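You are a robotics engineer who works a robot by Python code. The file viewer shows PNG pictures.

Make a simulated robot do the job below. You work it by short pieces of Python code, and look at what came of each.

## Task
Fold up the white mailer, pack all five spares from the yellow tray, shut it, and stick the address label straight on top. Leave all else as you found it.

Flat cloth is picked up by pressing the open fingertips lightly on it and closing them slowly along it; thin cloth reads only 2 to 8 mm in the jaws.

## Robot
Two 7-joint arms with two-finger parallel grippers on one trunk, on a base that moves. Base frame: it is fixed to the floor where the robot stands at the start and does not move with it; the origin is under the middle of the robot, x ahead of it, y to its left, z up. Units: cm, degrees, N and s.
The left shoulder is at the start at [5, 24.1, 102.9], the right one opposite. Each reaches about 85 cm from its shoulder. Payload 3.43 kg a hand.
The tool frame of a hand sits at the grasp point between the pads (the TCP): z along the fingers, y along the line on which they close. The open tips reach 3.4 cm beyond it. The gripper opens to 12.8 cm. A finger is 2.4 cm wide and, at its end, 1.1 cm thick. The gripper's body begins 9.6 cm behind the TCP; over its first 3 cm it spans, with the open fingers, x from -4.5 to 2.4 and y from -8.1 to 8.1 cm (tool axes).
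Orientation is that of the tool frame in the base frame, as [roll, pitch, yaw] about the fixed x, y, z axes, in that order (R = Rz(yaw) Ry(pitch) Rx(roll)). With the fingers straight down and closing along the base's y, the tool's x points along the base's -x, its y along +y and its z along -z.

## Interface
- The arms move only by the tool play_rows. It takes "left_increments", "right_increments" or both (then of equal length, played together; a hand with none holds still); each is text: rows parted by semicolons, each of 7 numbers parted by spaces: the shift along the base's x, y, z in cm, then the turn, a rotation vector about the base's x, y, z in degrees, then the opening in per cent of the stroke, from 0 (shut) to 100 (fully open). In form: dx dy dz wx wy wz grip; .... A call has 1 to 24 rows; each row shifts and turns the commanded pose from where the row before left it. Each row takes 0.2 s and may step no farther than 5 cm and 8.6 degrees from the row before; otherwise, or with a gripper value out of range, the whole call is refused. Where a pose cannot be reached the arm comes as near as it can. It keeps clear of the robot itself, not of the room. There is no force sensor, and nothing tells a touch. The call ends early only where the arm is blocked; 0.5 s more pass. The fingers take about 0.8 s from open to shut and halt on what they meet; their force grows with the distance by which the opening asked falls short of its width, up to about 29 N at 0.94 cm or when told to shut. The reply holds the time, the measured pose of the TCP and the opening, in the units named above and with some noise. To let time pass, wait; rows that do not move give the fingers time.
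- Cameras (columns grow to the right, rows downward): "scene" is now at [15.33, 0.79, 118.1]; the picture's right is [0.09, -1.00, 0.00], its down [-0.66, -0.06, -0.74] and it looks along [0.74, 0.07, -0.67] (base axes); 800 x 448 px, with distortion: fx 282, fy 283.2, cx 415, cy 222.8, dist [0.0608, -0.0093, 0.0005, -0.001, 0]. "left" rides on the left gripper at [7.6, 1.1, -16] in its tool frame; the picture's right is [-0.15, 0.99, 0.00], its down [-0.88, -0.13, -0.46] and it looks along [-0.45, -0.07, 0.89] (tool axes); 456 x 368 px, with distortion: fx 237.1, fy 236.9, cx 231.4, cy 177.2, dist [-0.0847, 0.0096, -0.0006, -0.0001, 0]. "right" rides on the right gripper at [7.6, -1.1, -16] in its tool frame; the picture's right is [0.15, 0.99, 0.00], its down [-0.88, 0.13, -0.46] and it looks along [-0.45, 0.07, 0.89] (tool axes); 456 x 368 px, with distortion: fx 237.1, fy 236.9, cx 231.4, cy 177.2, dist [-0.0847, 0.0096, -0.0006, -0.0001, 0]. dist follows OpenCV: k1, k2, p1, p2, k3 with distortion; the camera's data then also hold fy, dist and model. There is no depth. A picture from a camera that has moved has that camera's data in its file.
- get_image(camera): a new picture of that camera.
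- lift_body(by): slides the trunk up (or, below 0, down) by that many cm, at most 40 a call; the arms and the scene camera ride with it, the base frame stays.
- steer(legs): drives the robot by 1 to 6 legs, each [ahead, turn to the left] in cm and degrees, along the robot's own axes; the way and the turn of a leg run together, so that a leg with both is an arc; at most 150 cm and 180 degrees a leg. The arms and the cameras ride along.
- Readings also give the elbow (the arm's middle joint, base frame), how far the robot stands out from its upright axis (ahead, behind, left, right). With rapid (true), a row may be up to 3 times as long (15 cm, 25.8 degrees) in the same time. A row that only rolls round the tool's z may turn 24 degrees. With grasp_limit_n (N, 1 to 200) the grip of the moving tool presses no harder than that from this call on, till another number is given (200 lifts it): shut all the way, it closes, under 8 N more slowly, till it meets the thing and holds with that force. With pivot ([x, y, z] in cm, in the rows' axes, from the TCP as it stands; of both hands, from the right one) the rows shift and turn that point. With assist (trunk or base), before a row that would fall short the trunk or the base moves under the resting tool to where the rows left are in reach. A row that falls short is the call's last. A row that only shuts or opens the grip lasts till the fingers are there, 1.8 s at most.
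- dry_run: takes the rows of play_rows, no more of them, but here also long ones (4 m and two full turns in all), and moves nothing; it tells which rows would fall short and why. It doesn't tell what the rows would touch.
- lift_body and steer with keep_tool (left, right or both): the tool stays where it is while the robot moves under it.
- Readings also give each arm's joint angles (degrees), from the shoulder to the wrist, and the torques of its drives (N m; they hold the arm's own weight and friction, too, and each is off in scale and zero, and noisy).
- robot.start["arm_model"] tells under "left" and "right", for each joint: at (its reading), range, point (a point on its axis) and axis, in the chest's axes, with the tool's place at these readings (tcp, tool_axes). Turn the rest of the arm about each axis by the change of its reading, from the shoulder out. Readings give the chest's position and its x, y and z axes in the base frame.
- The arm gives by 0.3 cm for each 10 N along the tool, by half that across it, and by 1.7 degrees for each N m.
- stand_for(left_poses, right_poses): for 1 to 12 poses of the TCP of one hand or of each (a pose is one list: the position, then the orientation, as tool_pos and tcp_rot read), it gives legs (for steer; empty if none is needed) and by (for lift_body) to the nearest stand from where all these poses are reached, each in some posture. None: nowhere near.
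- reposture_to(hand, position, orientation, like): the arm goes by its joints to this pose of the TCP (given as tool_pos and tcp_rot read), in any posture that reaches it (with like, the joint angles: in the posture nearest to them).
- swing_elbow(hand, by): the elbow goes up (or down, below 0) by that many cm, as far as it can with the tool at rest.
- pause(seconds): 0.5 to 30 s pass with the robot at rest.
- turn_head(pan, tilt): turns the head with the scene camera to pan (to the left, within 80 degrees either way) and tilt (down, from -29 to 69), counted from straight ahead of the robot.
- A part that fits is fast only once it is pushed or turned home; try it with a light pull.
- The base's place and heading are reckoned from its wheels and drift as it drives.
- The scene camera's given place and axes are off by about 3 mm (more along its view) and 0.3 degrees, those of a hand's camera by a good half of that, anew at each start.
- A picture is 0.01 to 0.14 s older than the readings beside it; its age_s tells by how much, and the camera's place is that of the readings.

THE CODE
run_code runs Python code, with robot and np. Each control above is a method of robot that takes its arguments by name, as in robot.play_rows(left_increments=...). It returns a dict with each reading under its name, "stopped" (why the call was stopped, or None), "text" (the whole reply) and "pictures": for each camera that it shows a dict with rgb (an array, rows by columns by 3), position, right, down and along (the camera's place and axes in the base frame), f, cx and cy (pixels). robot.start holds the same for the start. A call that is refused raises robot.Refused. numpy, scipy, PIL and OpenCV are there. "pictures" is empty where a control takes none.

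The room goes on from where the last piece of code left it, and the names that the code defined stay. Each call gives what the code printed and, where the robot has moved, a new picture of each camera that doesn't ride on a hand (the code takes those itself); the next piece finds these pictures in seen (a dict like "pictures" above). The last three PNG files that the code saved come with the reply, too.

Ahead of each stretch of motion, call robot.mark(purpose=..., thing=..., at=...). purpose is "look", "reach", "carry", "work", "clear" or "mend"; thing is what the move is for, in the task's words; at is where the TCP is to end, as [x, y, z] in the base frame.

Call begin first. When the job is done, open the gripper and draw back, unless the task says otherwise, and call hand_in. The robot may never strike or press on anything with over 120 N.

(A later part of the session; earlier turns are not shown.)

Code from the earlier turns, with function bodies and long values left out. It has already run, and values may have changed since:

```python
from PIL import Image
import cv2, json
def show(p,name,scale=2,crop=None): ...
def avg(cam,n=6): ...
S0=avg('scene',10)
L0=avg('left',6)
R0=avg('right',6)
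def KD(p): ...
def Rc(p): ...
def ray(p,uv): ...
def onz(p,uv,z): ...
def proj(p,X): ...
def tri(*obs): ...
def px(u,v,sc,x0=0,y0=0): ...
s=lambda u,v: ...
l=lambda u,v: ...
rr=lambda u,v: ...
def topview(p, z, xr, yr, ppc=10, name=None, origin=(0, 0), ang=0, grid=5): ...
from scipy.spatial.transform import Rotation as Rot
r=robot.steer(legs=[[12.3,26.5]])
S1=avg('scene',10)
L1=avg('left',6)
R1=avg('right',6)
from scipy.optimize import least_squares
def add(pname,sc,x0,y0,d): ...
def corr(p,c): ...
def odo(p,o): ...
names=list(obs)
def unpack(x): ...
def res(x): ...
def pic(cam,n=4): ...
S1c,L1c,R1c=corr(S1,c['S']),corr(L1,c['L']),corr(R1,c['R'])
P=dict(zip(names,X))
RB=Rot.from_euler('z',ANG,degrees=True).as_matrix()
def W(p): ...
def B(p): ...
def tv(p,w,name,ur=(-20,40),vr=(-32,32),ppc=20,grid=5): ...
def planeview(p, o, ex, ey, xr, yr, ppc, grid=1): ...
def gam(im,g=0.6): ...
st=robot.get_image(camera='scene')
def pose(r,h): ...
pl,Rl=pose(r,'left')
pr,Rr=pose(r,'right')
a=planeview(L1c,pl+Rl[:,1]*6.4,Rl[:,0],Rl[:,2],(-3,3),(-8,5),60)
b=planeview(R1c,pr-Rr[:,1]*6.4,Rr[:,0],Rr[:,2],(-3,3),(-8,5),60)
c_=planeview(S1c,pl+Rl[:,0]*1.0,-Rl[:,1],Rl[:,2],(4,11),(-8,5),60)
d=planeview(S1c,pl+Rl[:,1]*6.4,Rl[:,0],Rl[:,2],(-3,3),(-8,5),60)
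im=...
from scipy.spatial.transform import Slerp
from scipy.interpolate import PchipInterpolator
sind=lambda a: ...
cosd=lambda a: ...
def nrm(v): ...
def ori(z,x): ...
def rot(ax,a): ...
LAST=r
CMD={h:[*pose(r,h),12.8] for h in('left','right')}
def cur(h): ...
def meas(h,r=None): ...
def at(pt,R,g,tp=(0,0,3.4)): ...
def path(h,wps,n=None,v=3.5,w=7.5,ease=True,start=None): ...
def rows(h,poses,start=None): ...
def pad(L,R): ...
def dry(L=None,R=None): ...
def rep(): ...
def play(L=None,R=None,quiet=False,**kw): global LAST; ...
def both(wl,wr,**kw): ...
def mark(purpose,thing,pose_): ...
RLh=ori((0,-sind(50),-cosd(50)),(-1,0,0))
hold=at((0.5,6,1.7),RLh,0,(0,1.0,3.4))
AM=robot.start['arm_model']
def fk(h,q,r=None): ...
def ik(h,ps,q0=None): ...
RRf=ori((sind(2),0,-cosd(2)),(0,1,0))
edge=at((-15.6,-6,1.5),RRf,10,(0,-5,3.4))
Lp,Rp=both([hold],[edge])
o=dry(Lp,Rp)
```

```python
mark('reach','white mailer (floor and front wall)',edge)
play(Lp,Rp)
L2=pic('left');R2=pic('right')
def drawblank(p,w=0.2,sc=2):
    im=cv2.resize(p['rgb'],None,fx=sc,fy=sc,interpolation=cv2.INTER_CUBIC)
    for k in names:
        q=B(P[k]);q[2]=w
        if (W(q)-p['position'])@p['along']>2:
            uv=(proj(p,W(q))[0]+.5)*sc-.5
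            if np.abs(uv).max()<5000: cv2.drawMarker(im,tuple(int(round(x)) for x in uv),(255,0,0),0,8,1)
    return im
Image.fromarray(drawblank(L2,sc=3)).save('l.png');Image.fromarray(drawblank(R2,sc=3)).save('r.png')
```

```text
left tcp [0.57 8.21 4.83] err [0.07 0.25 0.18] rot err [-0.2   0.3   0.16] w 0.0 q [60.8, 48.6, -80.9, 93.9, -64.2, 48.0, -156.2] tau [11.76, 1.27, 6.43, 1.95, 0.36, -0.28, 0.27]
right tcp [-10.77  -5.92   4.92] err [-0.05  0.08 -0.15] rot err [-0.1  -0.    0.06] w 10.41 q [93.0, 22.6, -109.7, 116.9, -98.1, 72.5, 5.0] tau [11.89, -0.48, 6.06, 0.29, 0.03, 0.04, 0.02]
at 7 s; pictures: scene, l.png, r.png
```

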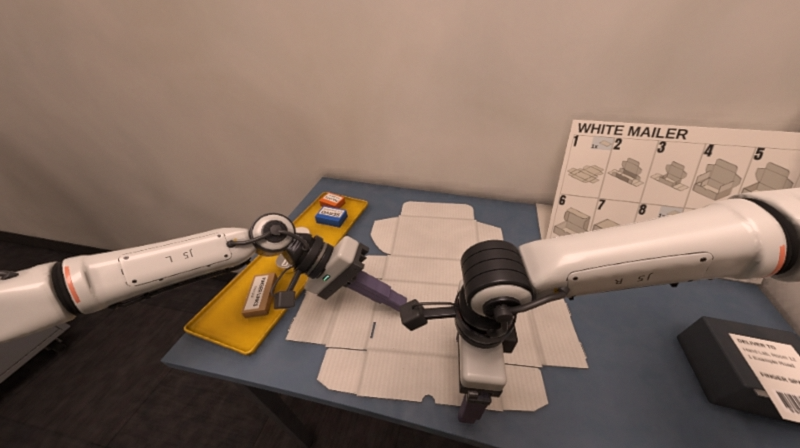

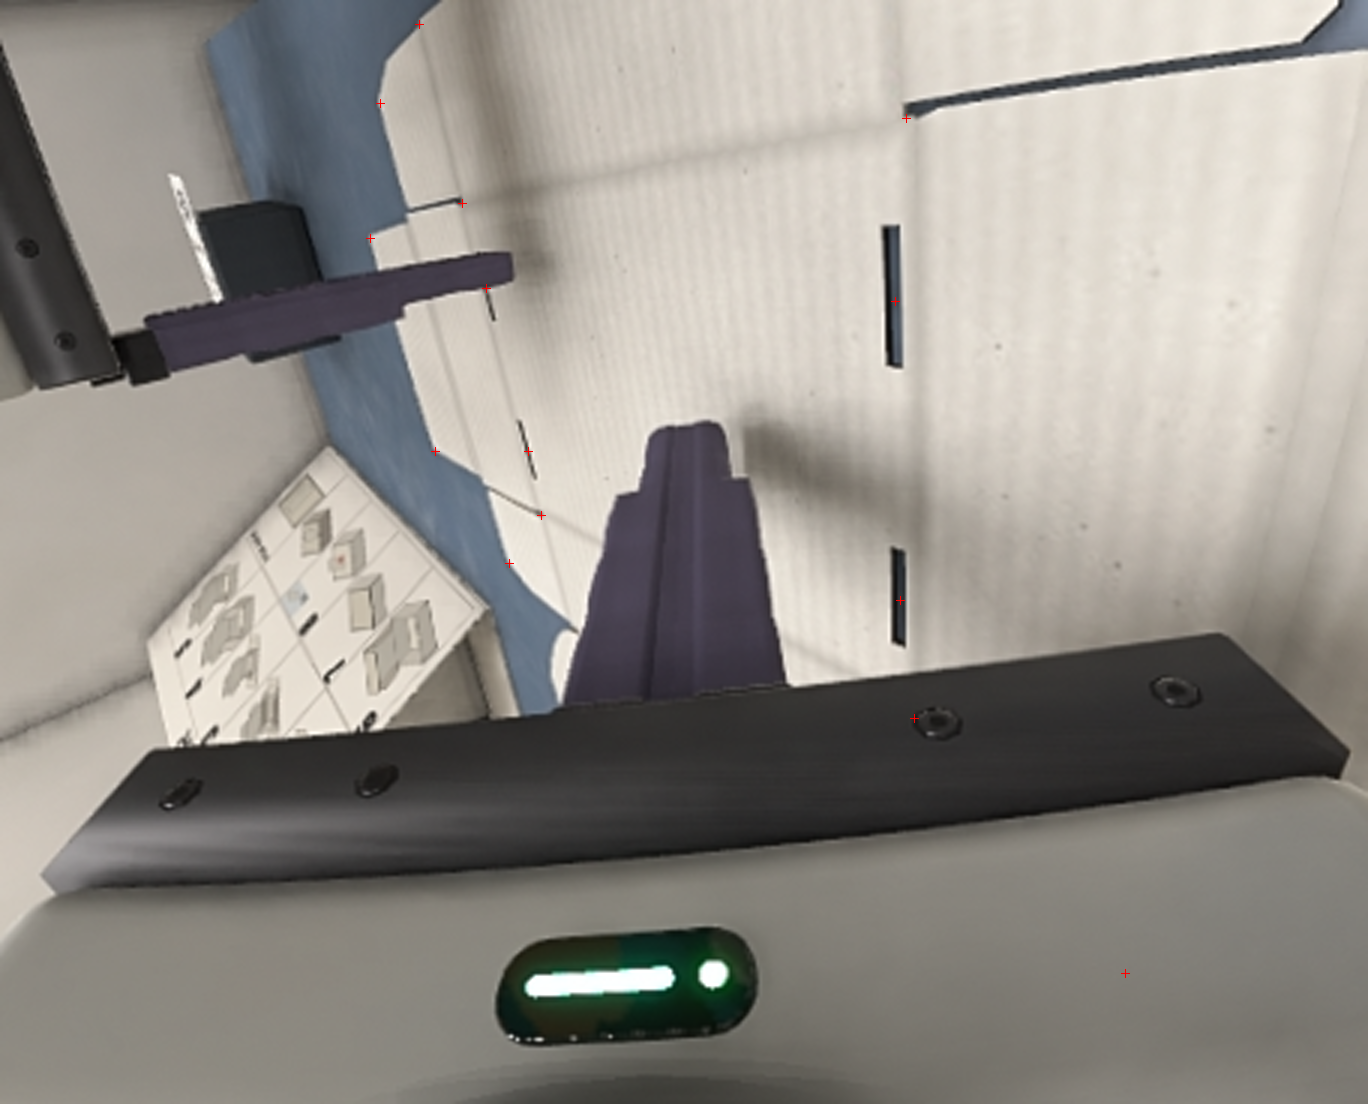

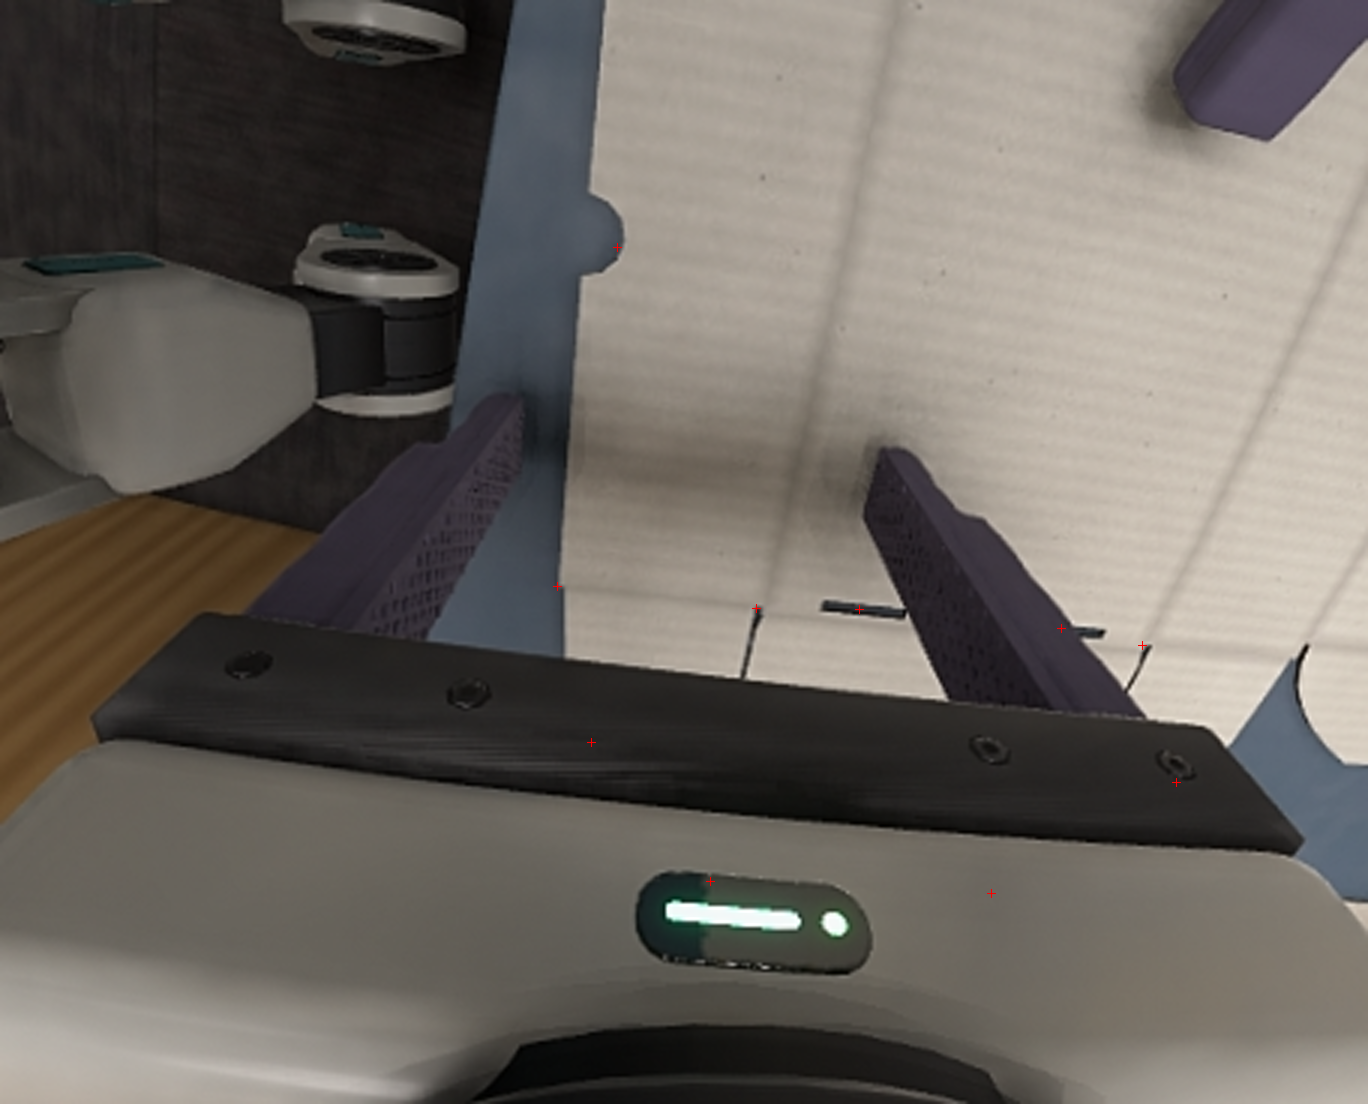

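```python
for h in('left','right'):
    ps=[robot.get_image(camera=h)['pictures'][h] for _ in range(6)]
    p,R=pose(LAST,h)
    print(h,np.array([R.T@(q['position']-p) for q in ps]))
    print(np.array([q['along'] for q in ps])*100)
print(robot.get_image(camera='left')['text'])
```

```text
left [[  7.73   1.18 -15.95]
 [  7.73   1.18 -15.95]
 [  7.73   1.18 -15.95]
 [  7.73   1.18 -15.95]
 [  7.73   1.18 -15.95]
 [  7.73   1.18 -15.95]]
[[ 73.   -44.39 -51.96]
 [ 73.   -44.39 -51.96]
 [ 73.   -44.39 -51.96]
 [ 73.   -44.39 -51.96]
 [ 73.   -44.39 -51.96]
 [ 73.   -44.39 -51.96]]
right [[  7.72  -1.29 -15.97]
 [  7.72  -1.29 -15.97]
 [  7.72  -1.29 -15.97]
 [  7.72  -1.29 -15.97]
 [  7.72  -1.29 -15.97]
 [  7.72  -1.29 -15.97]]
[[ 29.48 -35.82 -88.59]
 [ 29.48 -35.82 -88.59]
 [ 29.48 -35.82 -88.59]
 [ 29.48 -35.82 -88.59]
 [ 29.48 -35.82 -88.59]
 [ 29.48 -35.82 -88.59]]
taken
at 7 s; pictures: none, as the robot has not moved
```

```python
MS={'left':[],'right':[]}
def addmount(h,p,r):
    t,R=pose(r,h); MS[h].append((R.T@(p['position']-t),R.T@Rc(p).T))
for h,a,b in(('left',L0,L1),('right',R0,R1)): addmount(h,a,robot.start);addmount(h,b,r)
def fine(h,add=True):
    p=robot.get_image(camera=h)['pictures'][h]
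    if add: addmount(h,p,LAST)
    t=np.mean([m[0] for m in MS[h]],0); Rm=Rot.from_matrix([m[1] for m in MS[h]]).mean().as_matrix()
    R=Rc(p).T@Rm.T
    return B(p['position']-R@t),RB.T@R
def sync(h):
    p,R=fine(h); CMD[h][0]=W(p); CMD[h][1]=RB@R
def frep(h,tp=(0,0,3.4)):
    p,R=fine(h); pc,Rcm,g=cur(h)
    print(h,'pt',p+R@tp,'err',p+R@tp-pc-Rcm@tp,'roterr',np.degrees(Rot.from_matrix(R@Rcm.T).as_rotvec()),'w',LAST[h+'_width'],'tau',LAST[h+'_joint torques'][:6])
frep('left',(0,1,3.4));frep('right',(0,-5.2,3.4))
print([[m[0] for m in MS[h]] for h in MS])
sync('left');sync('right')
mark('reach','white mailer (floor and front wall)',at((-15.5,-6,0),RRf,10,(0,-5.2,3.4)))
for wl,wr in((0.45,0.3),(0.2,0.1),(0.0,-0.05)):
    a=at((0.5,6,wl),RLh,0,(0,1.0,3.4)); b=at((-15.5,-6,wr),RRf,10,(0,-5.2,3.4))
    play(*both([a],[b],v=.7),quiet=True); frep('left',(0,1,3.4));frep('right',(0,-5.2,3.4))
```

```text
left pt [0.5  6.27 1.86] err [-0.    0.27  0.16] roterr [-0.2   0.25  0.03] w 0.0 tau [11.76, 1.27, 6.43, 1.95, 0.36, -0.28]
right pt [-16.03  -5.89   1.4 ] err [-0.23  0.11 -0.1 ] roterr [-0.12 -0.06  0.09] w 10.41 tau [11.89, -0.48, 6.06, 0.29, 0.03, 0.04]
[[array([  7.7 ,   1.12, -15.92]), array([  7.64,   1.05, -15.95]), array([  7.73,   1.18, -15.95])], [array([  7.6 ,  -1.02, -15.86]), array([  7.7 ,  -0.95, -15.89]), array([  7.72,  -1.29, -15.97])]]
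left pt [0.52 5.85 0.31] err [ 0.02 -0.15 -0.14] roterr [ 0.44 -0.31  0.04] w 0.0 tau [11.14, 1.43, 6.65, 1.74, 0.36, -0.37]
right pt [-15.23  -6.05   0.43] err [ 0.27 -0.05  0.13] roterr [-0.06 -0.03 -0.01] w 10.0 tau [11.37, -0.51, 5.91, 0.06, -0.05, -0.02]
left pt [0.5  5.91 0.25] err [ 0.   -0.09  0.05] roterr [ 0.33 -0.34 -0.02] w 0.0 tau [9.83, 1.36, 5.87, 0.84, 0.1, -0.3]
right pt [-15.41  -6.1    0.28] err [ 0.09 -0.1   0.18] roterr [-0.04 -0.01  0.03] w 10.0 tau [11.12, -0.25, 5.65, 0.13, -0.09, -0.07]
left pt [0.5  5.85 0.22] err [ 0.   -0.15  0.22] roterr [ 0.19 -0.47 -0.  ] w 0.0 tau [8.06, 1.32, 3.98, 0.71, -0.21, 0.02]
right pt [-15.33  -6.22  -0.  ] err [ 0.17 -0.22  0.05] roterr [-0.06  0.09  0.12] w 10.0 tau [11.13, -0.11, 5.72, -0.09, 0.01, -0.11]
at 10 s; pictures: scene
```

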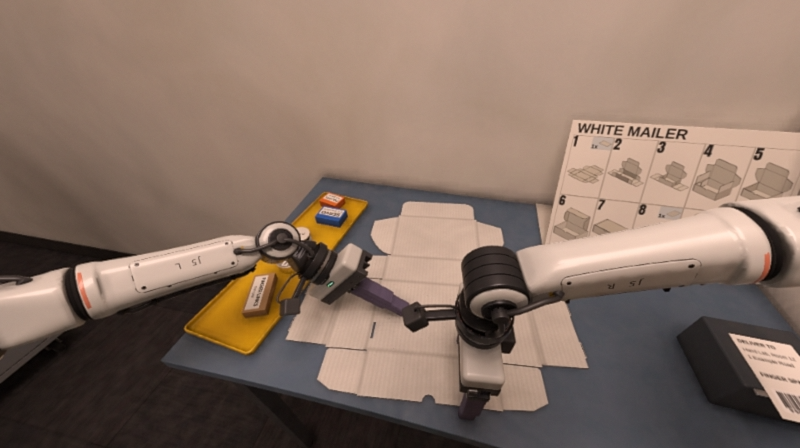

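```python
def force(h,tau0,tp=(0,0,3.4),r=None):
    r=r or LAST; q=np.array(r[h+'_joint angles'],float); p,R,_=fk(h,q); x=p+R@tp; J=[]
    for i in range(7):
        d=q.copy(); d[i]+=.01; p2,R2_,_=fk(h,d); J.append((p2+R2_@tp-x)/100/np.radians(.01))
    wt=np.array([1,1,1,1,2,2,2.])
    return -np.linalg.lstsq(np.array(J)*wt[:,None],(np.array(r[h+'_joint torques'])-tau0)*wt,rcond=None)[0]
tL0=np.array([11.3,1.4,6.6,1.75,.36,-.35,.27]); tR0=np.array(LAST['right_joint torques'])
for wl,wr in((-0.15,-0.17),(-0.2,-0.29),(-0.2,-0.41)):
    a=at((0.5,6,wl),RLh,0,(0,1.0,3.4)); b=at((-15.5,-6,wr),RRf,10,(0,-5.2,3.4))
    play(*both([a],[b],v=.7),quiet=True); frep('left',(0,1,3.4));frep('right',(0,-5.2,3.4))
    FR=force('right',tR0,(0,-5.2,3.4)); print(force('left',tL0,(0,1,3.4)),FR)
    if FR[2]>2.5: break
show(pic('right'),'r.png',3)
```

```text
left pt [0.55 5.82 0.26] err [ 0.05 -0.18  0.41] roterr [ 0.08 -0.52  0.06] w 0.0 tau [7.48, 1.37, 3.36, 0.27, -0.44, 0.05]
right pt [-15.34  -6.2   -0.01] err [ 0.16 -0.2   0.16] roterr [0.04 0.13 0.15] w 10.02 tau [10.72, 0.76, 4.7, -0.72, -0.29, 0.37]
[-0.51  1.95  9.  ] [-0.99  1.77  2.51]
at 10 s; pictures: scene, r.png
```

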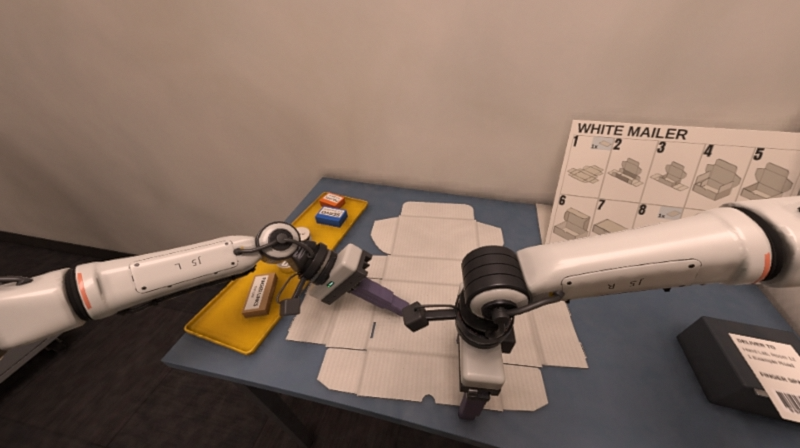

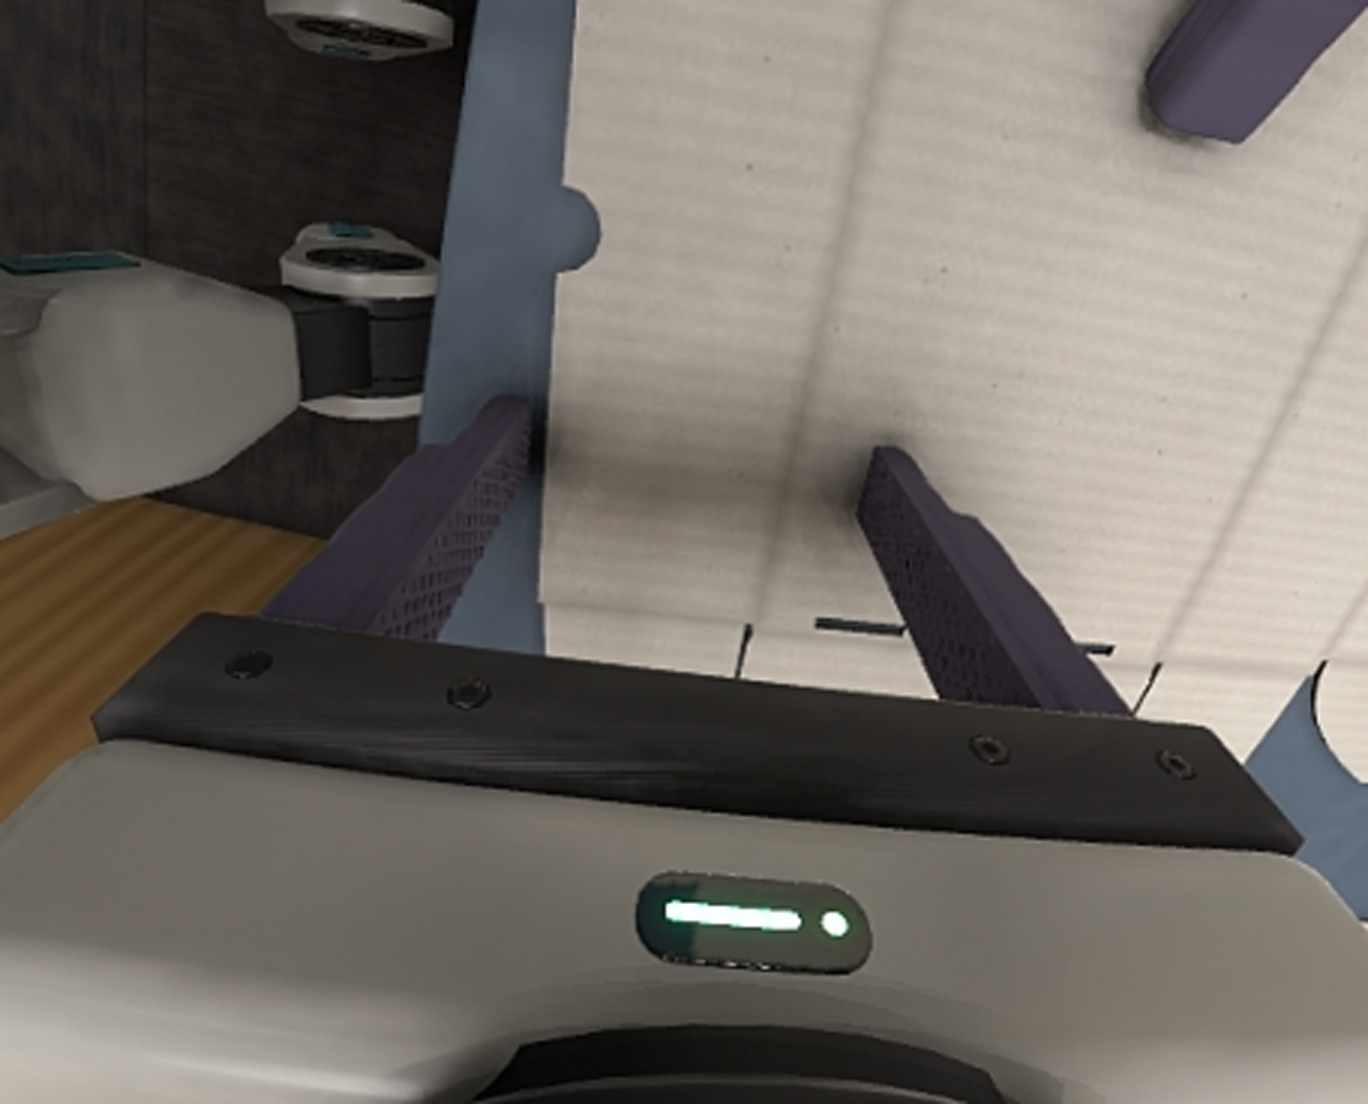

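```python
mark('work','white mailer (fold up the front wall)',at((-9,-6,6),RRf,0))
play([at((0.5,6,-0.4),RLh,0,(0,1.0,3.4))],None,quiet=True)
p,R,g=cur('right')
play(None,[(p,R,0)],quiet=True,grasp_limit_n=4)
print(LAST['t'])
frep('left',(0,1,3.4));frep('right',(0,-LAST['right_width']/2,3.4));print(force('left',tL0,(0,1,3.4)),force('right',tR0,(0,-5,3.4)))
show(pic('right'),'r.png',3)
```

```text
15.6
left pt [0.49 5.9  0.18] err [-0.01 -0.1   0.58] roterr [-0.13 -0.66  0.15] w 0.0 tau [6.42, 1.49, 2.01, 0.87, -0.68, 0.51]
right pt [-14.64  -6.09   0.06] err [-0.03 -0.09  0.2 ] roterr [-0.08  0.42  0.  ] w 8.62 tau [11.9, 0.24, 5.65, -1.09, -0.82, -0.16]
[ 1.11  1.73 10.5 ] [-2.82 -0.3   1.64]
at 16 s; pictures: scene, r.png
```

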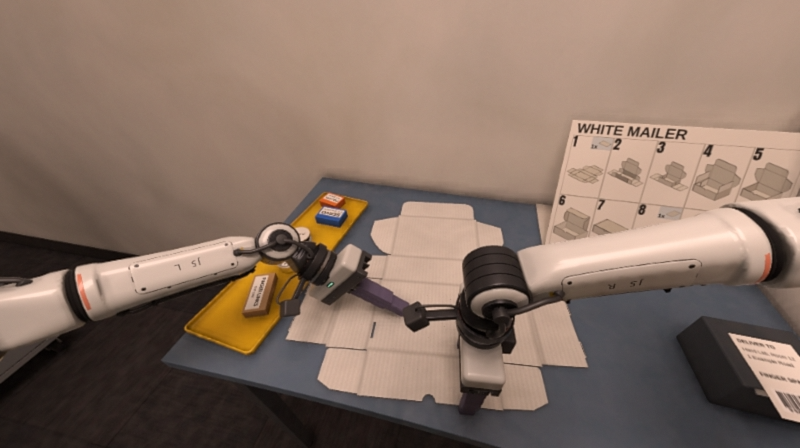

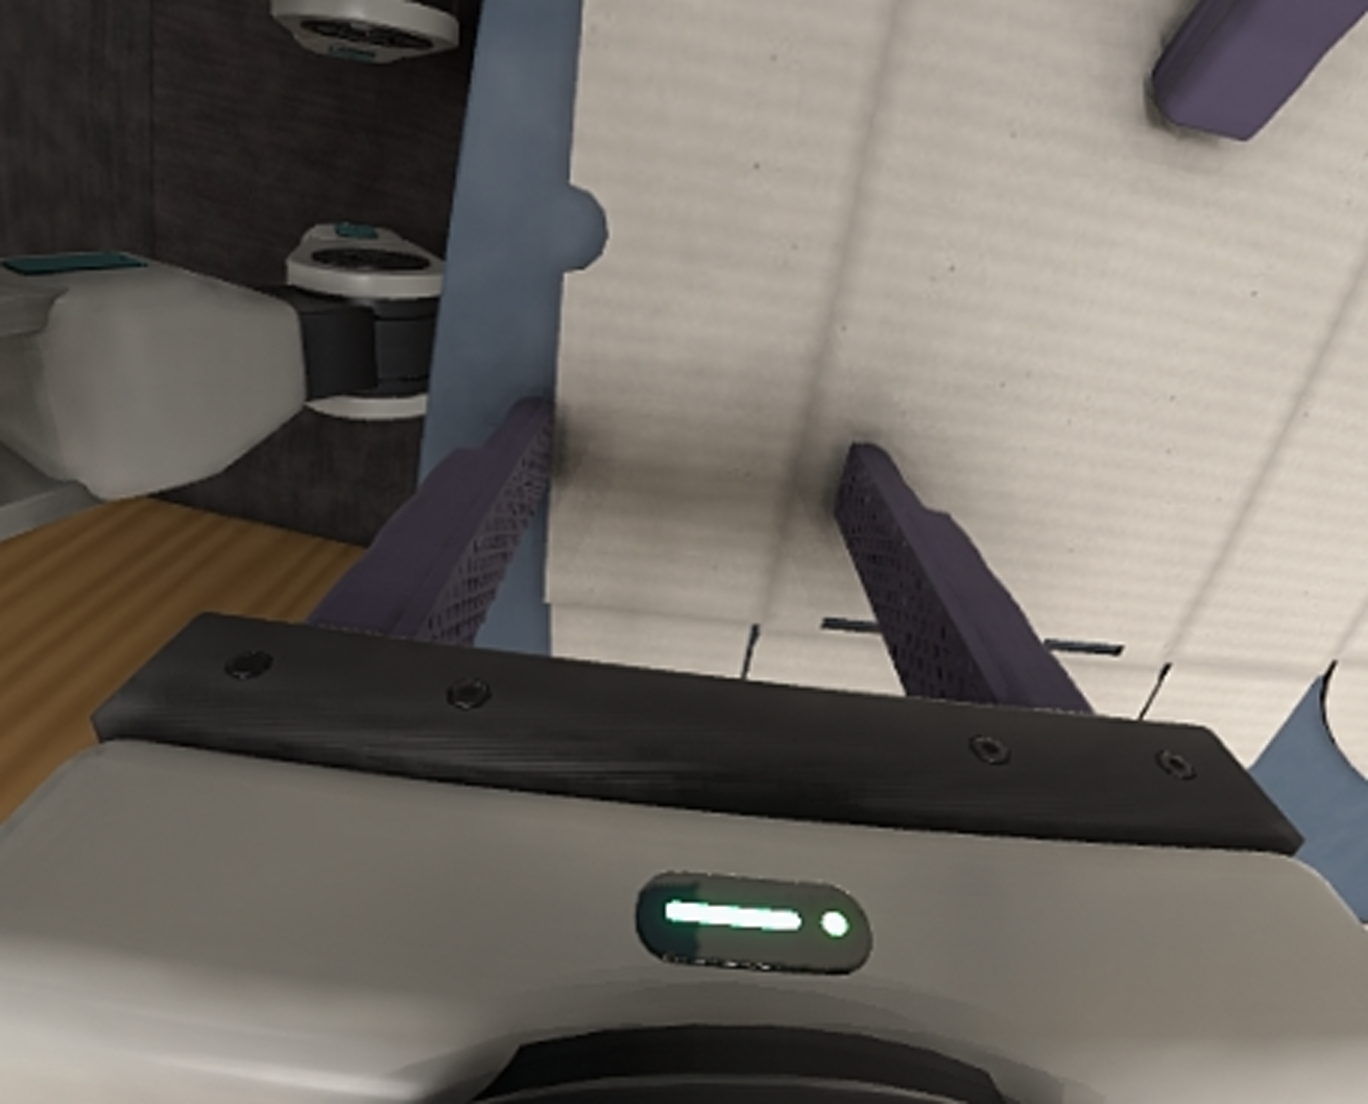

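```python
p0,R,g=cur('right'); p0=p0.copy()
def arcF(ph): return (p0+[7.25*(1-cosd(ph)),0,7.25*sind(ph)+0.15],R,0)
play(None,[arcF(a) for a in(2,6,12,18,24)],quiet=True)
print(LAST['t'])
frep('right',(0,-LAST['right_width']/2,3.4));print(force('right',tR0,(0,-5,3.4)))
show(pic('right'),'r.png',2);show(pic('left'),'l.png',2)
```

```text
20.0
right pt [-12.98  -6.1    3.18] err [ 0.05 -0.1   0.19] roterr [-0.13  0.14 -0.07] w 6.7 tau [12.19, 0.25, 6.02, -0.13, 0.0, 0.06]
[-0.49  0.81 -2.65]
at 21 s; pictures: scene, r.png, l.png
```

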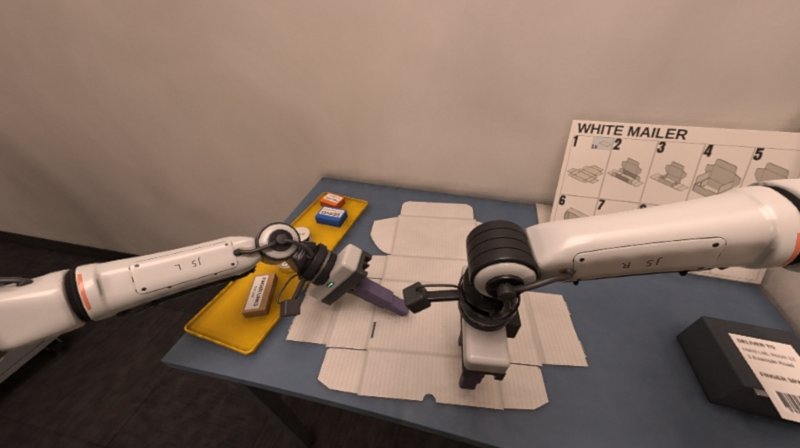

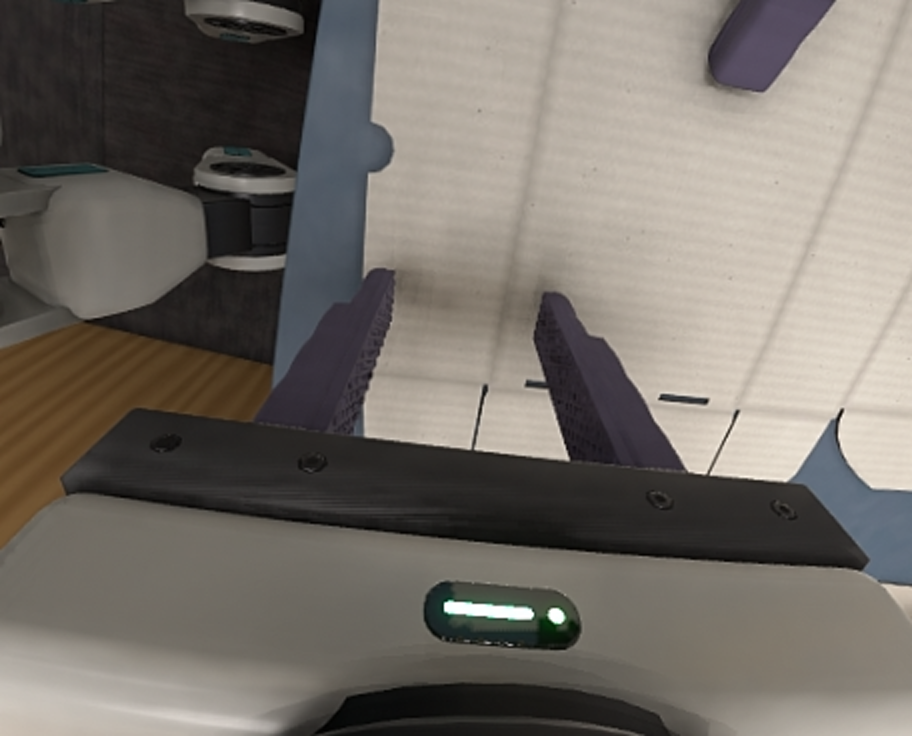

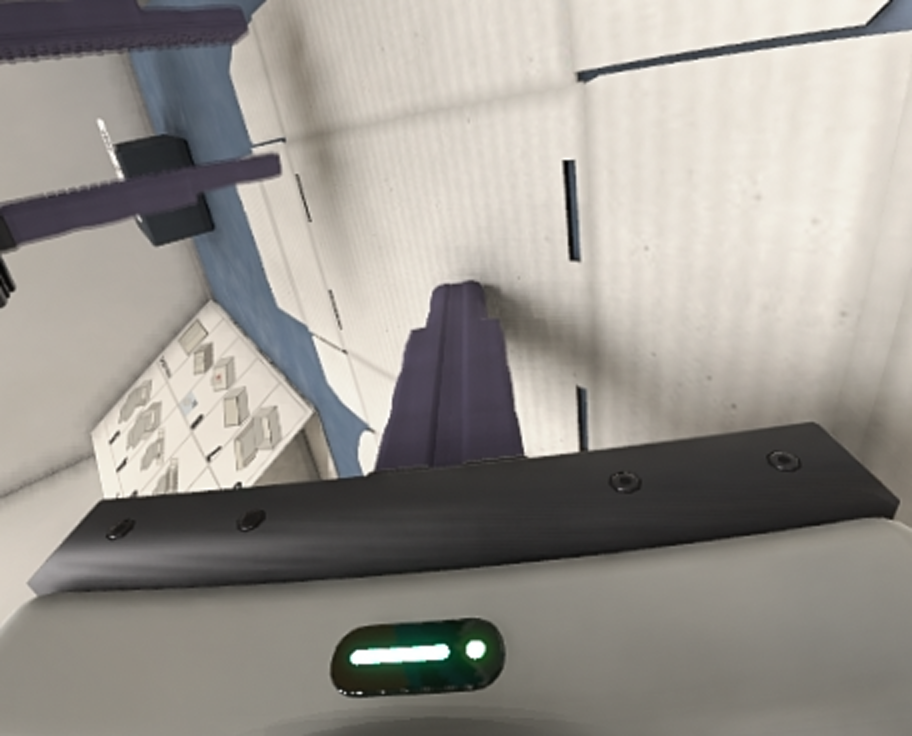

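```python
import time
Ra=pic('right',1); time.sleep(1.0); Rb=pic('right',1); La=pic('left',2); Sa=pic('scene',3)
a=tv(Ra,.17,None,(-20,10),(-16,6),30,1); b=tv(Rb,.17,None,(-20,10),(-16,6),30,1)
Image.fromarray(np.hstack([a,b])).save('t1.png')
tv(Sa,.17,'t2.png',(-20,10),(-30,30),22,5);
```

```text
at 24 s; pictures: t1.png, t2.png
```

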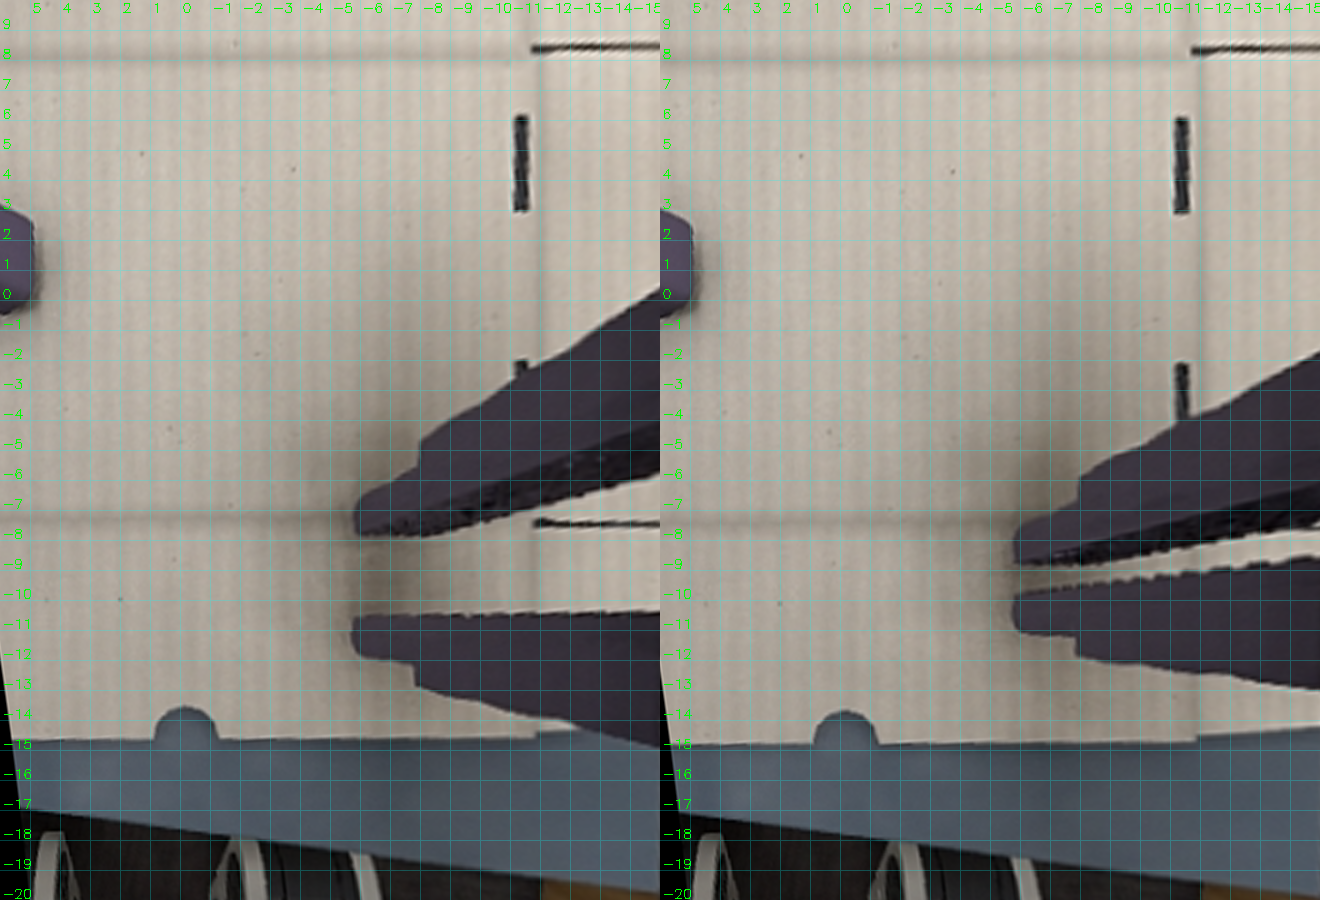

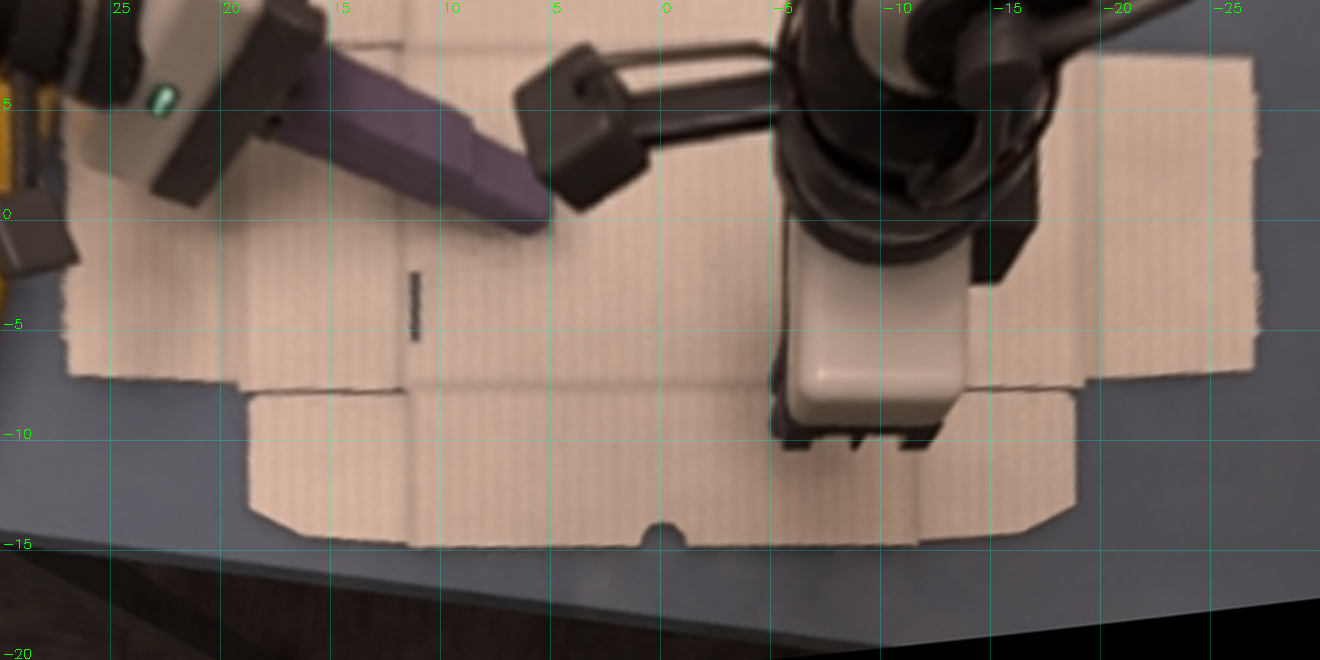

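```python
RR15=ori((sind(16),0,-cosd(16)),(0,1,0))
a=at((0.5-5.4,6-1.5,-0.35),RLh,0,(0,1.0,3.4))
b=at((-20.6,-6,1.5),RR15,12.8,(0,-6.4,3.4))
Lp,Rp=both([a],[b],n=8)
dry(Lp,Rp)
mark('mend','white mailer (slide the front wall over the table edge)',a)
play(Lp,Rp,grasp_limit_n=200,quiet=True)
frep('left',(0,1,3.4));frep('right',(0,-6.4,3.4))
Rb=pic('right',2); Sa=pic('scene',3)
tv(Rb,.17,'t1.png',(-26,4),(-18,6),35,1)
tv(Sa,.17,'t2.png',(-25,35),(-32,32),18,5);
```

```text
Traceback (most recent call last):
  File "code21", line 5, in <module>
    Lp,Rp=both([a],[b],n=8)
          ~~~~^^^^^^^^^^^^^
  File "code12", line 69, in both
    return path('left',wl,n=n,**kw),path('right',wr,n=n,**kw)
           ~~~~^^^^^^^^^^^^^^^^^^^^
TypeError: path() got multiple values for keyword argument 'n'
at 24 s; pictures: none, as the robot has not moved
```

```python
def both(wl,wr,n=None,**kw):
    a=path('left',wl,n=n,**kw); b=path('right',wr,n=n,**kw); n=max(len(a),len(b))
    return path('left',wl,n=n,**kw),path('right',wr,n=n,**kw)
Lp,Rp=both([a],[b],n=8)
o=dry(Lp,Rp); assert 'every row' in o['text']
mark('mend','white mailer (slide the front wall over the table edge)',a)
play(Lp,Rp,grasp_limit_n=200,quiet=True)
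frep('left',(0,1,3.4));frep('right',(0,-6.4,3.4))
Rb=pic('right',2); Sa=pic('scene',3)
tv(Rb,.17,'t1.png',(-26,4),(-18,6),35,1)
tv(Sa,.17,'t2.png',(-25,35),(-32,32),18,5);
```

```text
every row is in reach
left pt [-4.56  4.39  0.3 ] err [ 0.34 -0.11  0.65] roterr [-0.09 -1.02  0.47] w 0.0 tau [4.8, 0.91, 0.77, 1.74, -0.22, 1.34]
right pt [-20.56  -5.8    1.66] err [0.04 0.2  0.16] roterr [0.15 0.3  0.08] w 12.81 tau [9.8, -0.32, 4.76, -0.02, -0.17, 0.18]
at 26 s; pictures: scene, t1.png, t2.png
```

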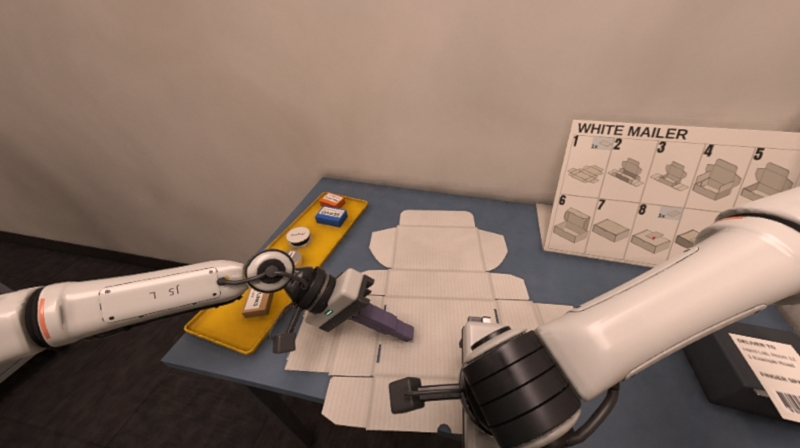

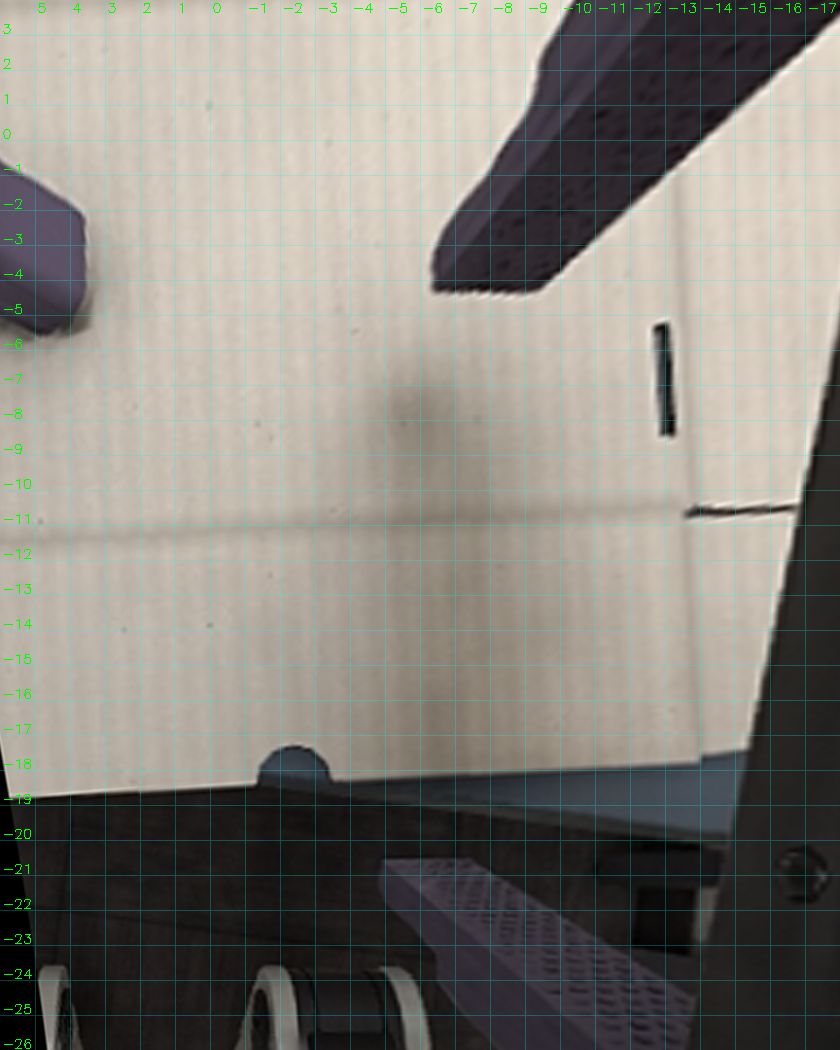

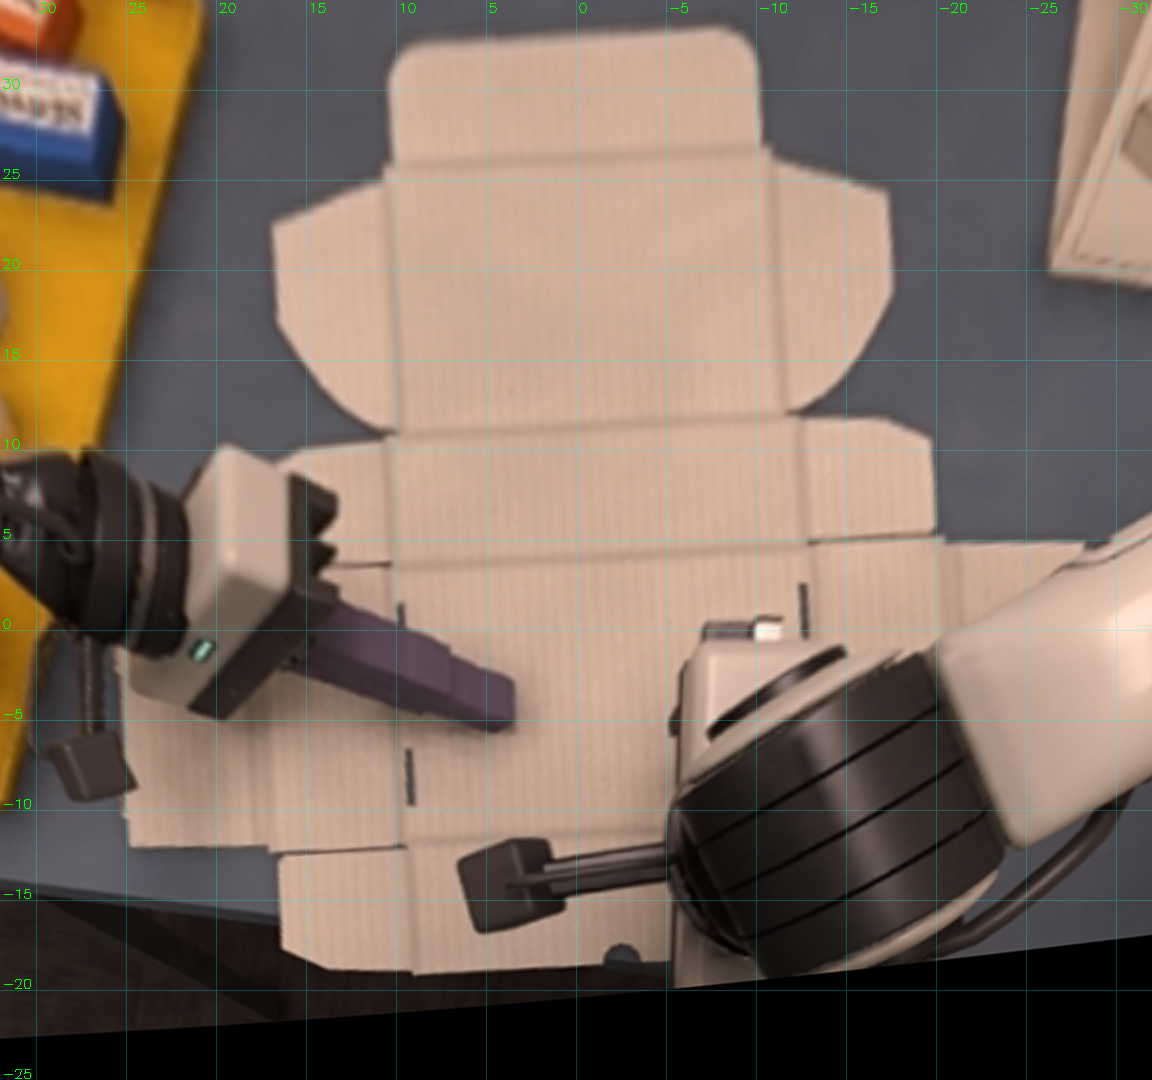

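```python
a=at((0.5-8.2,6-1.5,-0.4),RLh,0,(0,1.0,3.4))
b=at((-21.4,-5.5,1.2),RR15,12.8,(0,-6.4,3.4))
Lp,Rp=both([a],[b],n=4)
mark('mend','white mailer (slide the front wall over the table edge)',a)
play(Lp,Rp,quiet=True)
frep('left',(0,1,3.4));frep('right',(0,-6.4,3.4));print(force('left',tL0,(0,1,3.4)))
Rb=pic('right',2); Sa=pic('scene',3); La=pic('left',2)
tv(Rb,.17,'t1.png',(-26,4),(-18,6),35,1)
tv(La,.17,'t2.png',(-22,4),(-14,20),35,1);
```

```text
left pt [-7.4   4.23  0.14] err [ 0.3  -0.27  0.54] roterr [-0.21 -1.24  0.45] w 0.0 tau [3.75, 1.03, -0.17, 1.21, -0.42, 1.51]
right pt [-21.26  -5.45   1.35] err [0.14 0.05 0.15] roterr [0.06 0.32 0.01] w 12.81 tau [9.28, -0.45, 4.51, 0.68, -0.37, 0.11]
[ 3.6   4.52 16.12]
at 27 s; pictures: scene, t1.png, t2.png
```

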